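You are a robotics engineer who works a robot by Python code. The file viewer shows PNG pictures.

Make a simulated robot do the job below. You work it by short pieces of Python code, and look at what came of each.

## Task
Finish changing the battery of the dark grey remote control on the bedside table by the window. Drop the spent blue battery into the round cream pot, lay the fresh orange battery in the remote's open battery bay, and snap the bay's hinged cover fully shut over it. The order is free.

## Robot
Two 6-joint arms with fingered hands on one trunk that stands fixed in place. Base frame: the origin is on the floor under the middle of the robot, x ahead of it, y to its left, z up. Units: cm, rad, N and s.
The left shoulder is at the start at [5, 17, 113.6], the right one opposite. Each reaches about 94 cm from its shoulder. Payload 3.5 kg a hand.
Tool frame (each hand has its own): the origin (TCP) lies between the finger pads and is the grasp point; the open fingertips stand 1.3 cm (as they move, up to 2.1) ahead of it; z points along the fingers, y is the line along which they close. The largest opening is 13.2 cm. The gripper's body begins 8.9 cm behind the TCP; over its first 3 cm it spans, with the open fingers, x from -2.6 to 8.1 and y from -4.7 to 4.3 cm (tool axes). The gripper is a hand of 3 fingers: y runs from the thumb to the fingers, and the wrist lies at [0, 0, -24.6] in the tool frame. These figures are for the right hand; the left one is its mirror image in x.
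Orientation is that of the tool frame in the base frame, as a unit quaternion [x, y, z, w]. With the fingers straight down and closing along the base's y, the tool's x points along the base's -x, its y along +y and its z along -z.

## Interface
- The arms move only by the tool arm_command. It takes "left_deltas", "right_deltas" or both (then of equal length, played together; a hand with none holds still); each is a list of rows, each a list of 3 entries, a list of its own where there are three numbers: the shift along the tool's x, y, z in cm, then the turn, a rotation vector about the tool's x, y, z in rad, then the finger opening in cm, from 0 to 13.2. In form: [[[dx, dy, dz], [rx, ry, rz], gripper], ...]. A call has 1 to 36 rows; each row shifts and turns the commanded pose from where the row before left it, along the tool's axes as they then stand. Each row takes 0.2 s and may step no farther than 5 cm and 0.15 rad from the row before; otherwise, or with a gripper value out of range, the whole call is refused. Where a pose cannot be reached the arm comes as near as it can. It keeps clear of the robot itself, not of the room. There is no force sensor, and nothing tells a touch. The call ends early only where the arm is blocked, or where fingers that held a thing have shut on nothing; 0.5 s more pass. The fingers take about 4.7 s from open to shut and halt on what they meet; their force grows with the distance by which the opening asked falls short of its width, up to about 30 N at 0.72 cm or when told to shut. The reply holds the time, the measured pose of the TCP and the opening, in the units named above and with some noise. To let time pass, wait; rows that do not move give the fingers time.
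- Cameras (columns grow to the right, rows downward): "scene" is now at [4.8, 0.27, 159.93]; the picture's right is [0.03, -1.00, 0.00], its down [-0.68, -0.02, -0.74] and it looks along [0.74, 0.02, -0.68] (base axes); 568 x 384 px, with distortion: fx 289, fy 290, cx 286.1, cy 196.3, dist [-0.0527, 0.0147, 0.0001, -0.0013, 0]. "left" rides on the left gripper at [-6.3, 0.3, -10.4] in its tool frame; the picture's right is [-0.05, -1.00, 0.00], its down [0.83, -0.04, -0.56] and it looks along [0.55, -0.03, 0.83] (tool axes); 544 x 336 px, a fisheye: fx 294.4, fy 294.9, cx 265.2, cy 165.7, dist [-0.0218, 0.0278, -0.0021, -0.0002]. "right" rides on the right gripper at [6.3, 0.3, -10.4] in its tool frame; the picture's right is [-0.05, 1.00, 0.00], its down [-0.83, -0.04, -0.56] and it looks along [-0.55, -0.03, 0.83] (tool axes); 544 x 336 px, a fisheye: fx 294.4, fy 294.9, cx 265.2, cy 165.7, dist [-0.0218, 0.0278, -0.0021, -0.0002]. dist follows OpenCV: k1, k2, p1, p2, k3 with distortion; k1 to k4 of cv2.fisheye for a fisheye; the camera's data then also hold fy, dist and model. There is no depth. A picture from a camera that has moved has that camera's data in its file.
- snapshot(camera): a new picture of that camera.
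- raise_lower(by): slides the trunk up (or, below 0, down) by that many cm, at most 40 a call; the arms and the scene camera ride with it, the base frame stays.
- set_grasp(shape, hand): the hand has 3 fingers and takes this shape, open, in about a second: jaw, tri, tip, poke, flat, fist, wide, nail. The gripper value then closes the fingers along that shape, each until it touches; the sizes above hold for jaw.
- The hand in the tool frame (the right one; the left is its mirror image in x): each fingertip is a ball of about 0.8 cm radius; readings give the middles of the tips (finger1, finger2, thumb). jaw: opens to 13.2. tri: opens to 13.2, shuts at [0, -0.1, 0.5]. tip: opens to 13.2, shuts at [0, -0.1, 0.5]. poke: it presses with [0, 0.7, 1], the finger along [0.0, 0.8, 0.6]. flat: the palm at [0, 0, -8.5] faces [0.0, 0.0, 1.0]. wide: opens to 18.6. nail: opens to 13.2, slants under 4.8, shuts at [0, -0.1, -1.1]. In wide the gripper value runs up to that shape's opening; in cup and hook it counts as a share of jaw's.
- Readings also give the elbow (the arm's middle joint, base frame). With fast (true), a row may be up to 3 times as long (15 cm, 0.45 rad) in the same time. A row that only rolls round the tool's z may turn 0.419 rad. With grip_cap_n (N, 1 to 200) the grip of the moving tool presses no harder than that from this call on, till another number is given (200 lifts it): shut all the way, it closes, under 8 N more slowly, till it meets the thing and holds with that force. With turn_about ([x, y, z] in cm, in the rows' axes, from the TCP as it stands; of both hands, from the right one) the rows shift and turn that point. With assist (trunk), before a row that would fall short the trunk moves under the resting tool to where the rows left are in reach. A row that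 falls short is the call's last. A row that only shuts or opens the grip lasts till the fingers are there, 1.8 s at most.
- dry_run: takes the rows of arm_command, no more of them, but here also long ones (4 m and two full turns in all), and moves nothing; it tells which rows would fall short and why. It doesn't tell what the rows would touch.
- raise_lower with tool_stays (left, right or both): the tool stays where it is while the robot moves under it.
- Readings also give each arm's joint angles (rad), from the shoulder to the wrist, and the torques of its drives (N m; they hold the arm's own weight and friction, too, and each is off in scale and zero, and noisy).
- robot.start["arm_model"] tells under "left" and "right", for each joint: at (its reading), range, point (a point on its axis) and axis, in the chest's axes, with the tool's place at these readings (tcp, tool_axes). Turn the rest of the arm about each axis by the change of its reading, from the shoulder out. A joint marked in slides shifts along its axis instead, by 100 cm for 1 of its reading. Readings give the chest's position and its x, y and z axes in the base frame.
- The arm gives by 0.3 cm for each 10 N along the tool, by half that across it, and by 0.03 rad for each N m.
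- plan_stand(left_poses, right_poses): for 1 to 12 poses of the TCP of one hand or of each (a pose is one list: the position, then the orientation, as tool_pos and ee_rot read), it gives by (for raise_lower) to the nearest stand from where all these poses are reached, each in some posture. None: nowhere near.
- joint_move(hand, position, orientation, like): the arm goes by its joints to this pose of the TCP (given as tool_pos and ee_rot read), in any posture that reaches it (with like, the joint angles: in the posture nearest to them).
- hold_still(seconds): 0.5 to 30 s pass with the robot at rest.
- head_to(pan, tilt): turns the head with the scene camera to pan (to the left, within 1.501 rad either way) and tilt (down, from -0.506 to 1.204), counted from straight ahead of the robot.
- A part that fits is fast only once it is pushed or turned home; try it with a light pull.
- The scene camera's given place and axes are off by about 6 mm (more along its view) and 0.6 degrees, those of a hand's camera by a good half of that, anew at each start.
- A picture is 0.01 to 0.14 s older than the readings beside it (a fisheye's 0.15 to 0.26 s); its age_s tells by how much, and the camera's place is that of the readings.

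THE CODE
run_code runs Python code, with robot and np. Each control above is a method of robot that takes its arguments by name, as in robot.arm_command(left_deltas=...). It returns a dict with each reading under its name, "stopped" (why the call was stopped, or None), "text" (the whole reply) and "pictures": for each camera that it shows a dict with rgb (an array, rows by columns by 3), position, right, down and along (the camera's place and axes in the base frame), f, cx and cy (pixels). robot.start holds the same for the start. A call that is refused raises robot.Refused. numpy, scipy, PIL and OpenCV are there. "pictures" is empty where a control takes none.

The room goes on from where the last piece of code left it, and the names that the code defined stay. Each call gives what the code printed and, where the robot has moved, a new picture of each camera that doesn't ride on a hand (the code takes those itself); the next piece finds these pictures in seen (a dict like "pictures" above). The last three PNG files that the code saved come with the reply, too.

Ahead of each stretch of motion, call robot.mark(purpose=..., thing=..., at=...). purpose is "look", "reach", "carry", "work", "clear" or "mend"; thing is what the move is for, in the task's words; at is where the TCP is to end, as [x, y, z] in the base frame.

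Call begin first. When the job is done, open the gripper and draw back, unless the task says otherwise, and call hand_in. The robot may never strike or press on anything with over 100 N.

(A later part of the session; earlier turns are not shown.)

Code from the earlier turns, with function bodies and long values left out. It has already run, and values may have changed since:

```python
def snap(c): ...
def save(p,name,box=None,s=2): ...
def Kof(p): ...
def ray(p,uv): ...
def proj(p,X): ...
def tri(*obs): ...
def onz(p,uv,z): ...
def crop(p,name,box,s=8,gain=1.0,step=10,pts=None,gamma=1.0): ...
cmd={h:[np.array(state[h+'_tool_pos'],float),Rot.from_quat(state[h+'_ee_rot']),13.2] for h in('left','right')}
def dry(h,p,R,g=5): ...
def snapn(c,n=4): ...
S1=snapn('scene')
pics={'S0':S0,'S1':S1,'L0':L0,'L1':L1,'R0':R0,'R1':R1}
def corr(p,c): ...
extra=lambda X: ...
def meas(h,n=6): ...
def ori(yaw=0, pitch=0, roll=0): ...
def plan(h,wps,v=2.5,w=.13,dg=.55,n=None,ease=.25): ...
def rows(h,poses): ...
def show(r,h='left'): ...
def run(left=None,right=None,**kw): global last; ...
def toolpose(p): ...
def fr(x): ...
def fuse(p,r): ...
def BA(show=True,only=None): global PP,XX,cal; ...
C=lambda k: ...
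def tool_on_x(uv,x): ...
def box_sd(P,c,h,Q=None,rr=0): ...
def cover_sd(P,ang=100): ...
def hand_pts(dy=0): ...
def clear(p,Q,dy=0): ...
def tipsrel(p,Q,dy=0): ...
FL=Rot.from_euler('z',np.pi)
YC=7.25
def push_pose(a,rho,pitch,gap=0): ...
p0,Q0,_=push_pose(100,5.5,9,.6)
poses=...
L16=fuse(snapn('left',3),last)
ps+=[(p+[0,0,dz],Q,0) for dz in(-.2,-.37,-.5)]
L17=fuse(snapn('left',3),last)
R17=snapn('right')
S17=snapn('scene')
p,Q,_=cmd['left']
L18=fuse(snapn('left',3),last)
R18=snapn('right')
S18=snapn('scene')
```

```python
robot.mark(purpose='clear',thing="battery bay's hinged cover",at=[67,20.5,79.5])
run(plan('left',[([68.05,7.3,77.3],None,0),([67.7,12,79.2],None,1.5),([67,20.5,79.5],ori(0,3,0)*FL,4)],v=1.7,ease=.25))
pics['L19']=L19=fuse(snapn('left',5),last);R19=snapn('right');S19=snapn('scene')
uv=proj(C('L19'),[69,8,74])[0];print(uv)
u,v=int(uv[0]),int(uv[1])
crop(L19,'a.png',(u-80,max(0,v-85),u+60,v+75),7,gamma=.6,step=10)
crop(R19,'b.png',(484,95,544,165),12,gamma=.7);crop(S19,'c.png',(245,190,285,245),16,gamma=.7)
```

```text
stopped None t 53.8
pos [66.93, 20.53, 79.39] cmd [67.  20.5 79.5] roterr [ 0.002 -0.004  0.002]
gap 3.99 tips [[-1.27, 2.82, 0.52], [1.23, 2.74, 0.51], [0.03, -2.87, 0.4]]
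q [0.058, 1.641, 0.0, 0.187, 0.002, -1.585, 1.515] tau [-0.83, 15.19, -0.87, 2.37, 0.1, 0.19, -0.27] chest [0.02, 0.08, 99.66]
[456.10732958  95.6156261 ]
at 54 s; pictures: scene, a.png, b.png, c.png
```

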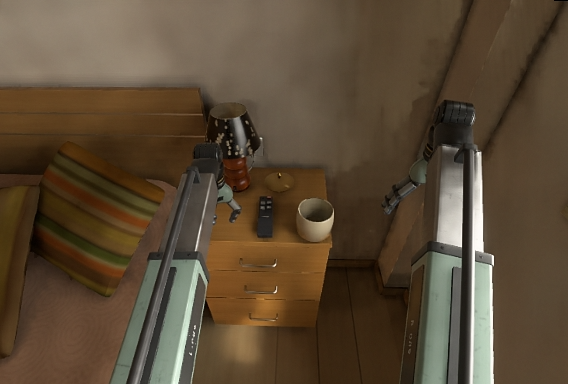

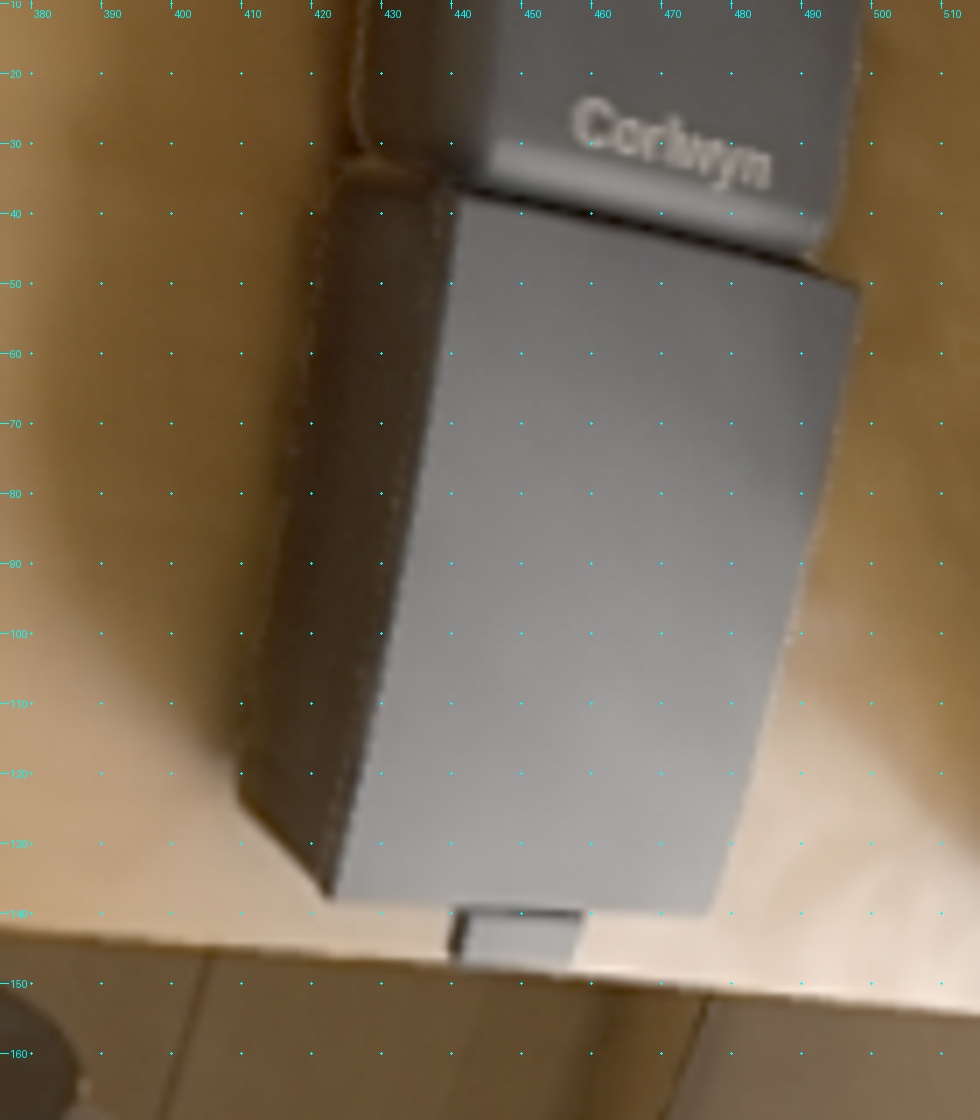

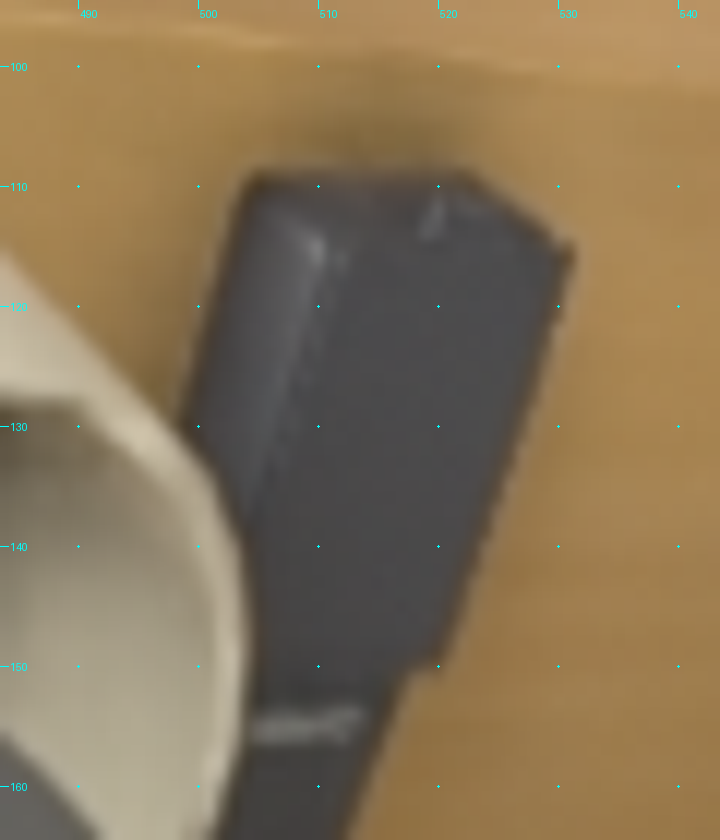

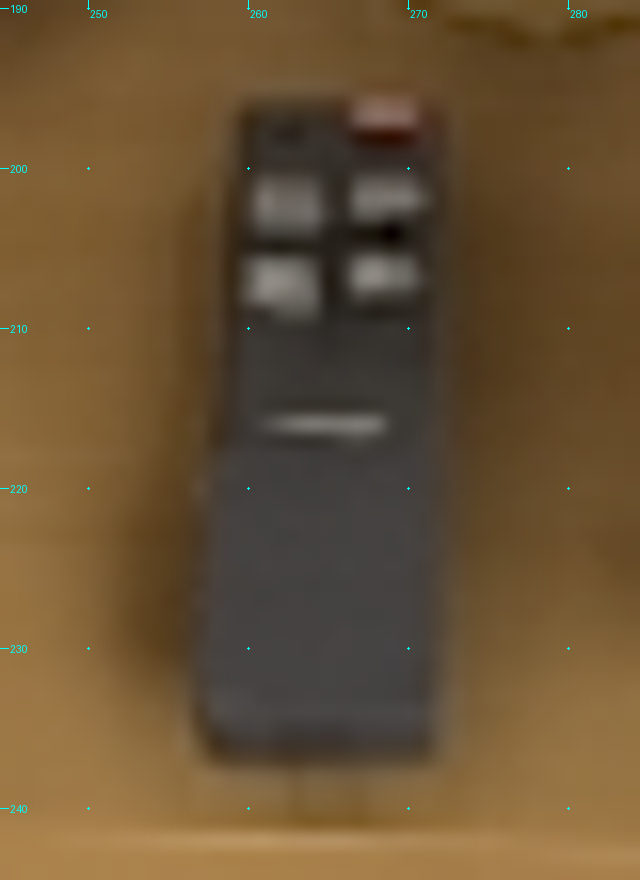

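```python
c19=C('L19');r19=corr(R19,cal['R'])
for rr in (r19,C('R2')):
    print('free',tri((c19,(423.3,138.3)),(rr,(531.6,115.7))),'hinge',tri((c19,(441,37.7)),(rr,(519.8,150.8))))
cs=[(441,37.7),(498.5,51),(477,140.5),(423.3,138.3)]
P=np.array([onz(c19,u,74.4) for u in cs]);print(P,[np.linalg.norm(P[i]-P[(i+1)%4]).round(2) for i in range(4)])
print('base',onz(c19,(421.5,50),72.2),onz(c19,(410.3,117),72.2))
crop(L19,'a.png',(400,25,460,150),9,gamma=1,gain=3.5,step=50)
save(L19,'b.png')
print(np.abs(S19['rgb']-S1['rgb'])[195:245,295:335].mean(),np.abs(S19['rgb']-S1['rgb'])[168:195,262:296].mean())
```

```text
free (array([65.94, 10.02, 74.43]), [0.02, 0.02]) hinge (array([72.5 , 10.37, 74.35]), [0.08, 0.08])
free (array([65.85,  9.9 , 74.24]), [0.02, 0.02]) hinge (array([72.46, 10.25, 74.15]), [0.04, 0.04])
[[72.43 10.44 74.4 ]
 [72.67  5.55 74.4 ]
 [66.16  5.15 74.4 ]
 [65.9  10.01 74.4 ]] [np.float64(4.9), np.float64(6.52), np.float64(4.87), np.float64(6.54)]
base [71.28 10.35 72.2 ] [66.49 10.11 72.2 ]
5.645875 5.549564270152506
at 54 s; pictures: a.png, b.png
```

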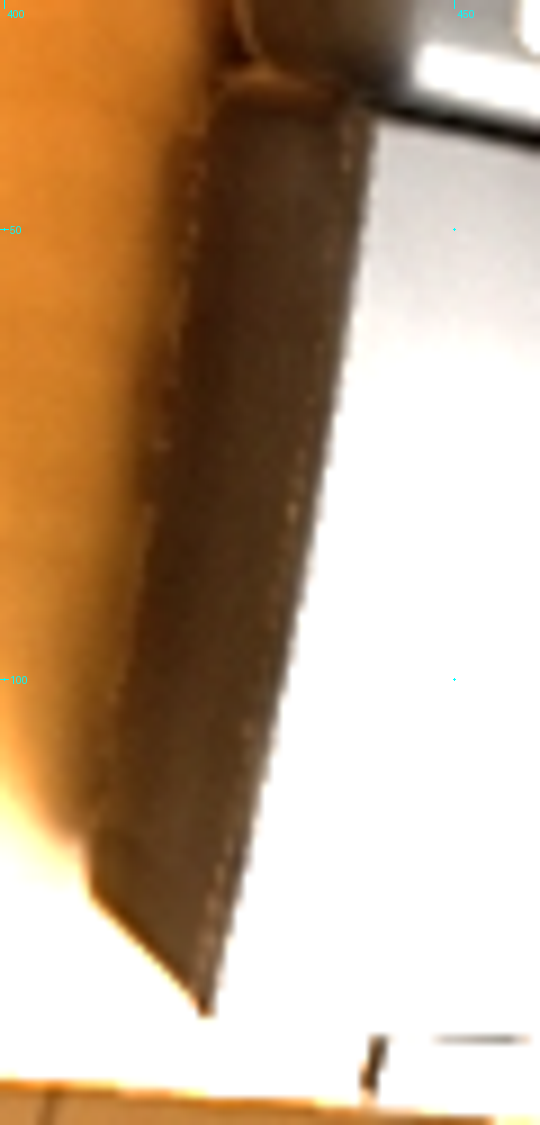

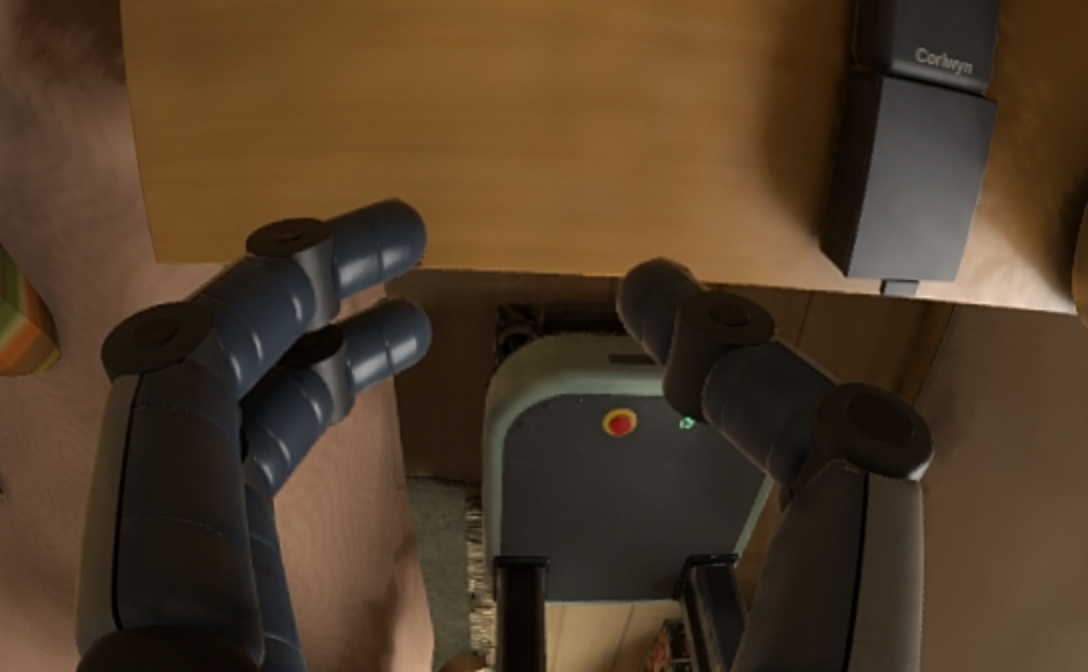

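```python
robot.mark(purpose='clear',thing="remote control",at=[60,27,92])
run(plan('left',[([60,27,92],ori(0,0,0)*FL,13.2)],v=2,dg=.65,ease=.15))
crop(snapn('scene'),'a.png',(165,100,345,270),5,gamma=.8,step=50)
```

```text
stopped None t 57.6
pos [59.96, 27.0, 91.97] cmd [60. 27. 92.] roterr [-0.002 -0.002 -0.   ]
gap 13.15 tips [[-1.11, 7.37, 0.51], [1.18, 7.45, 0.5], [-0.01, -7.51, 0.4]]
q [0.182, 1.864, 0.0, 0.162, 0.002, -1.861, 1.391] tau [-1.14, 14.03, -0.95, 7.47, 0.12, 0.08, -0.23] chest [0.01, 0.08, 99.66]
at 58 s; pictures: scene, a.png
```

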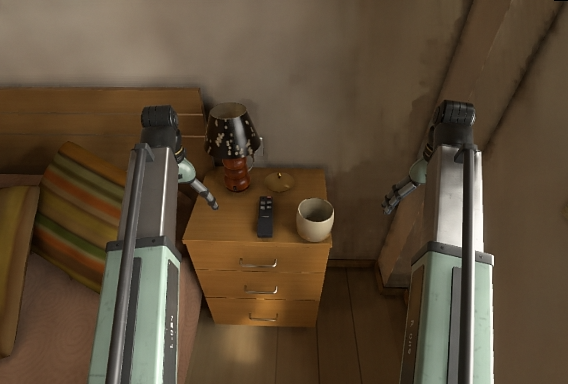

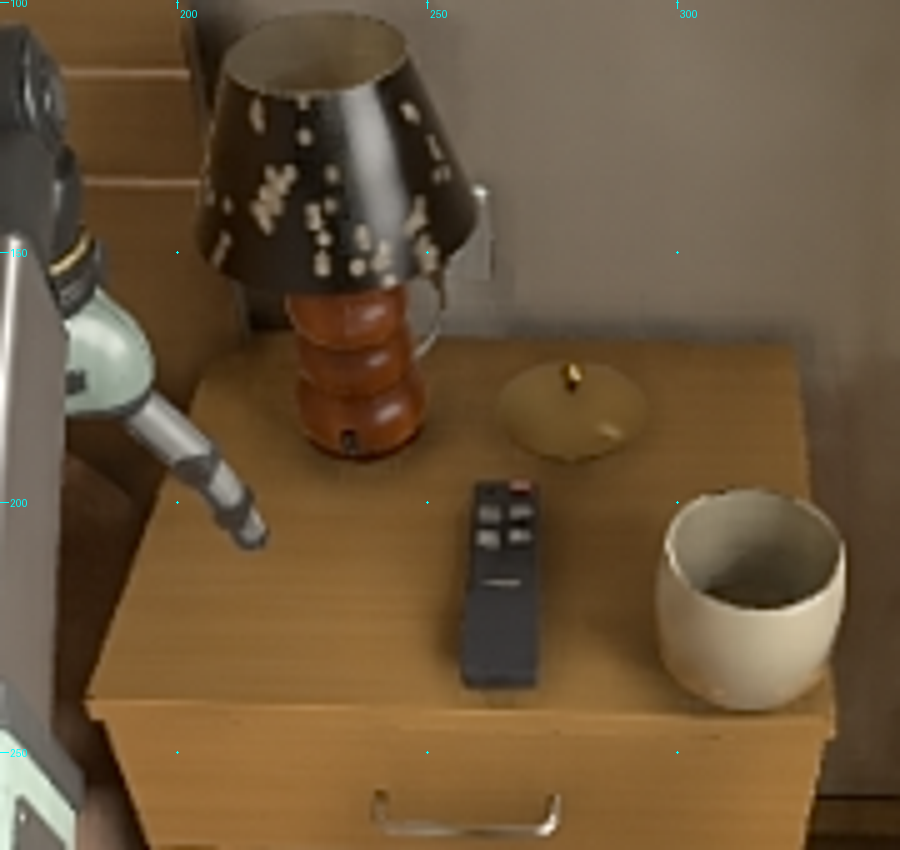

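Request:
hand_in()

```text
Handed in.
```

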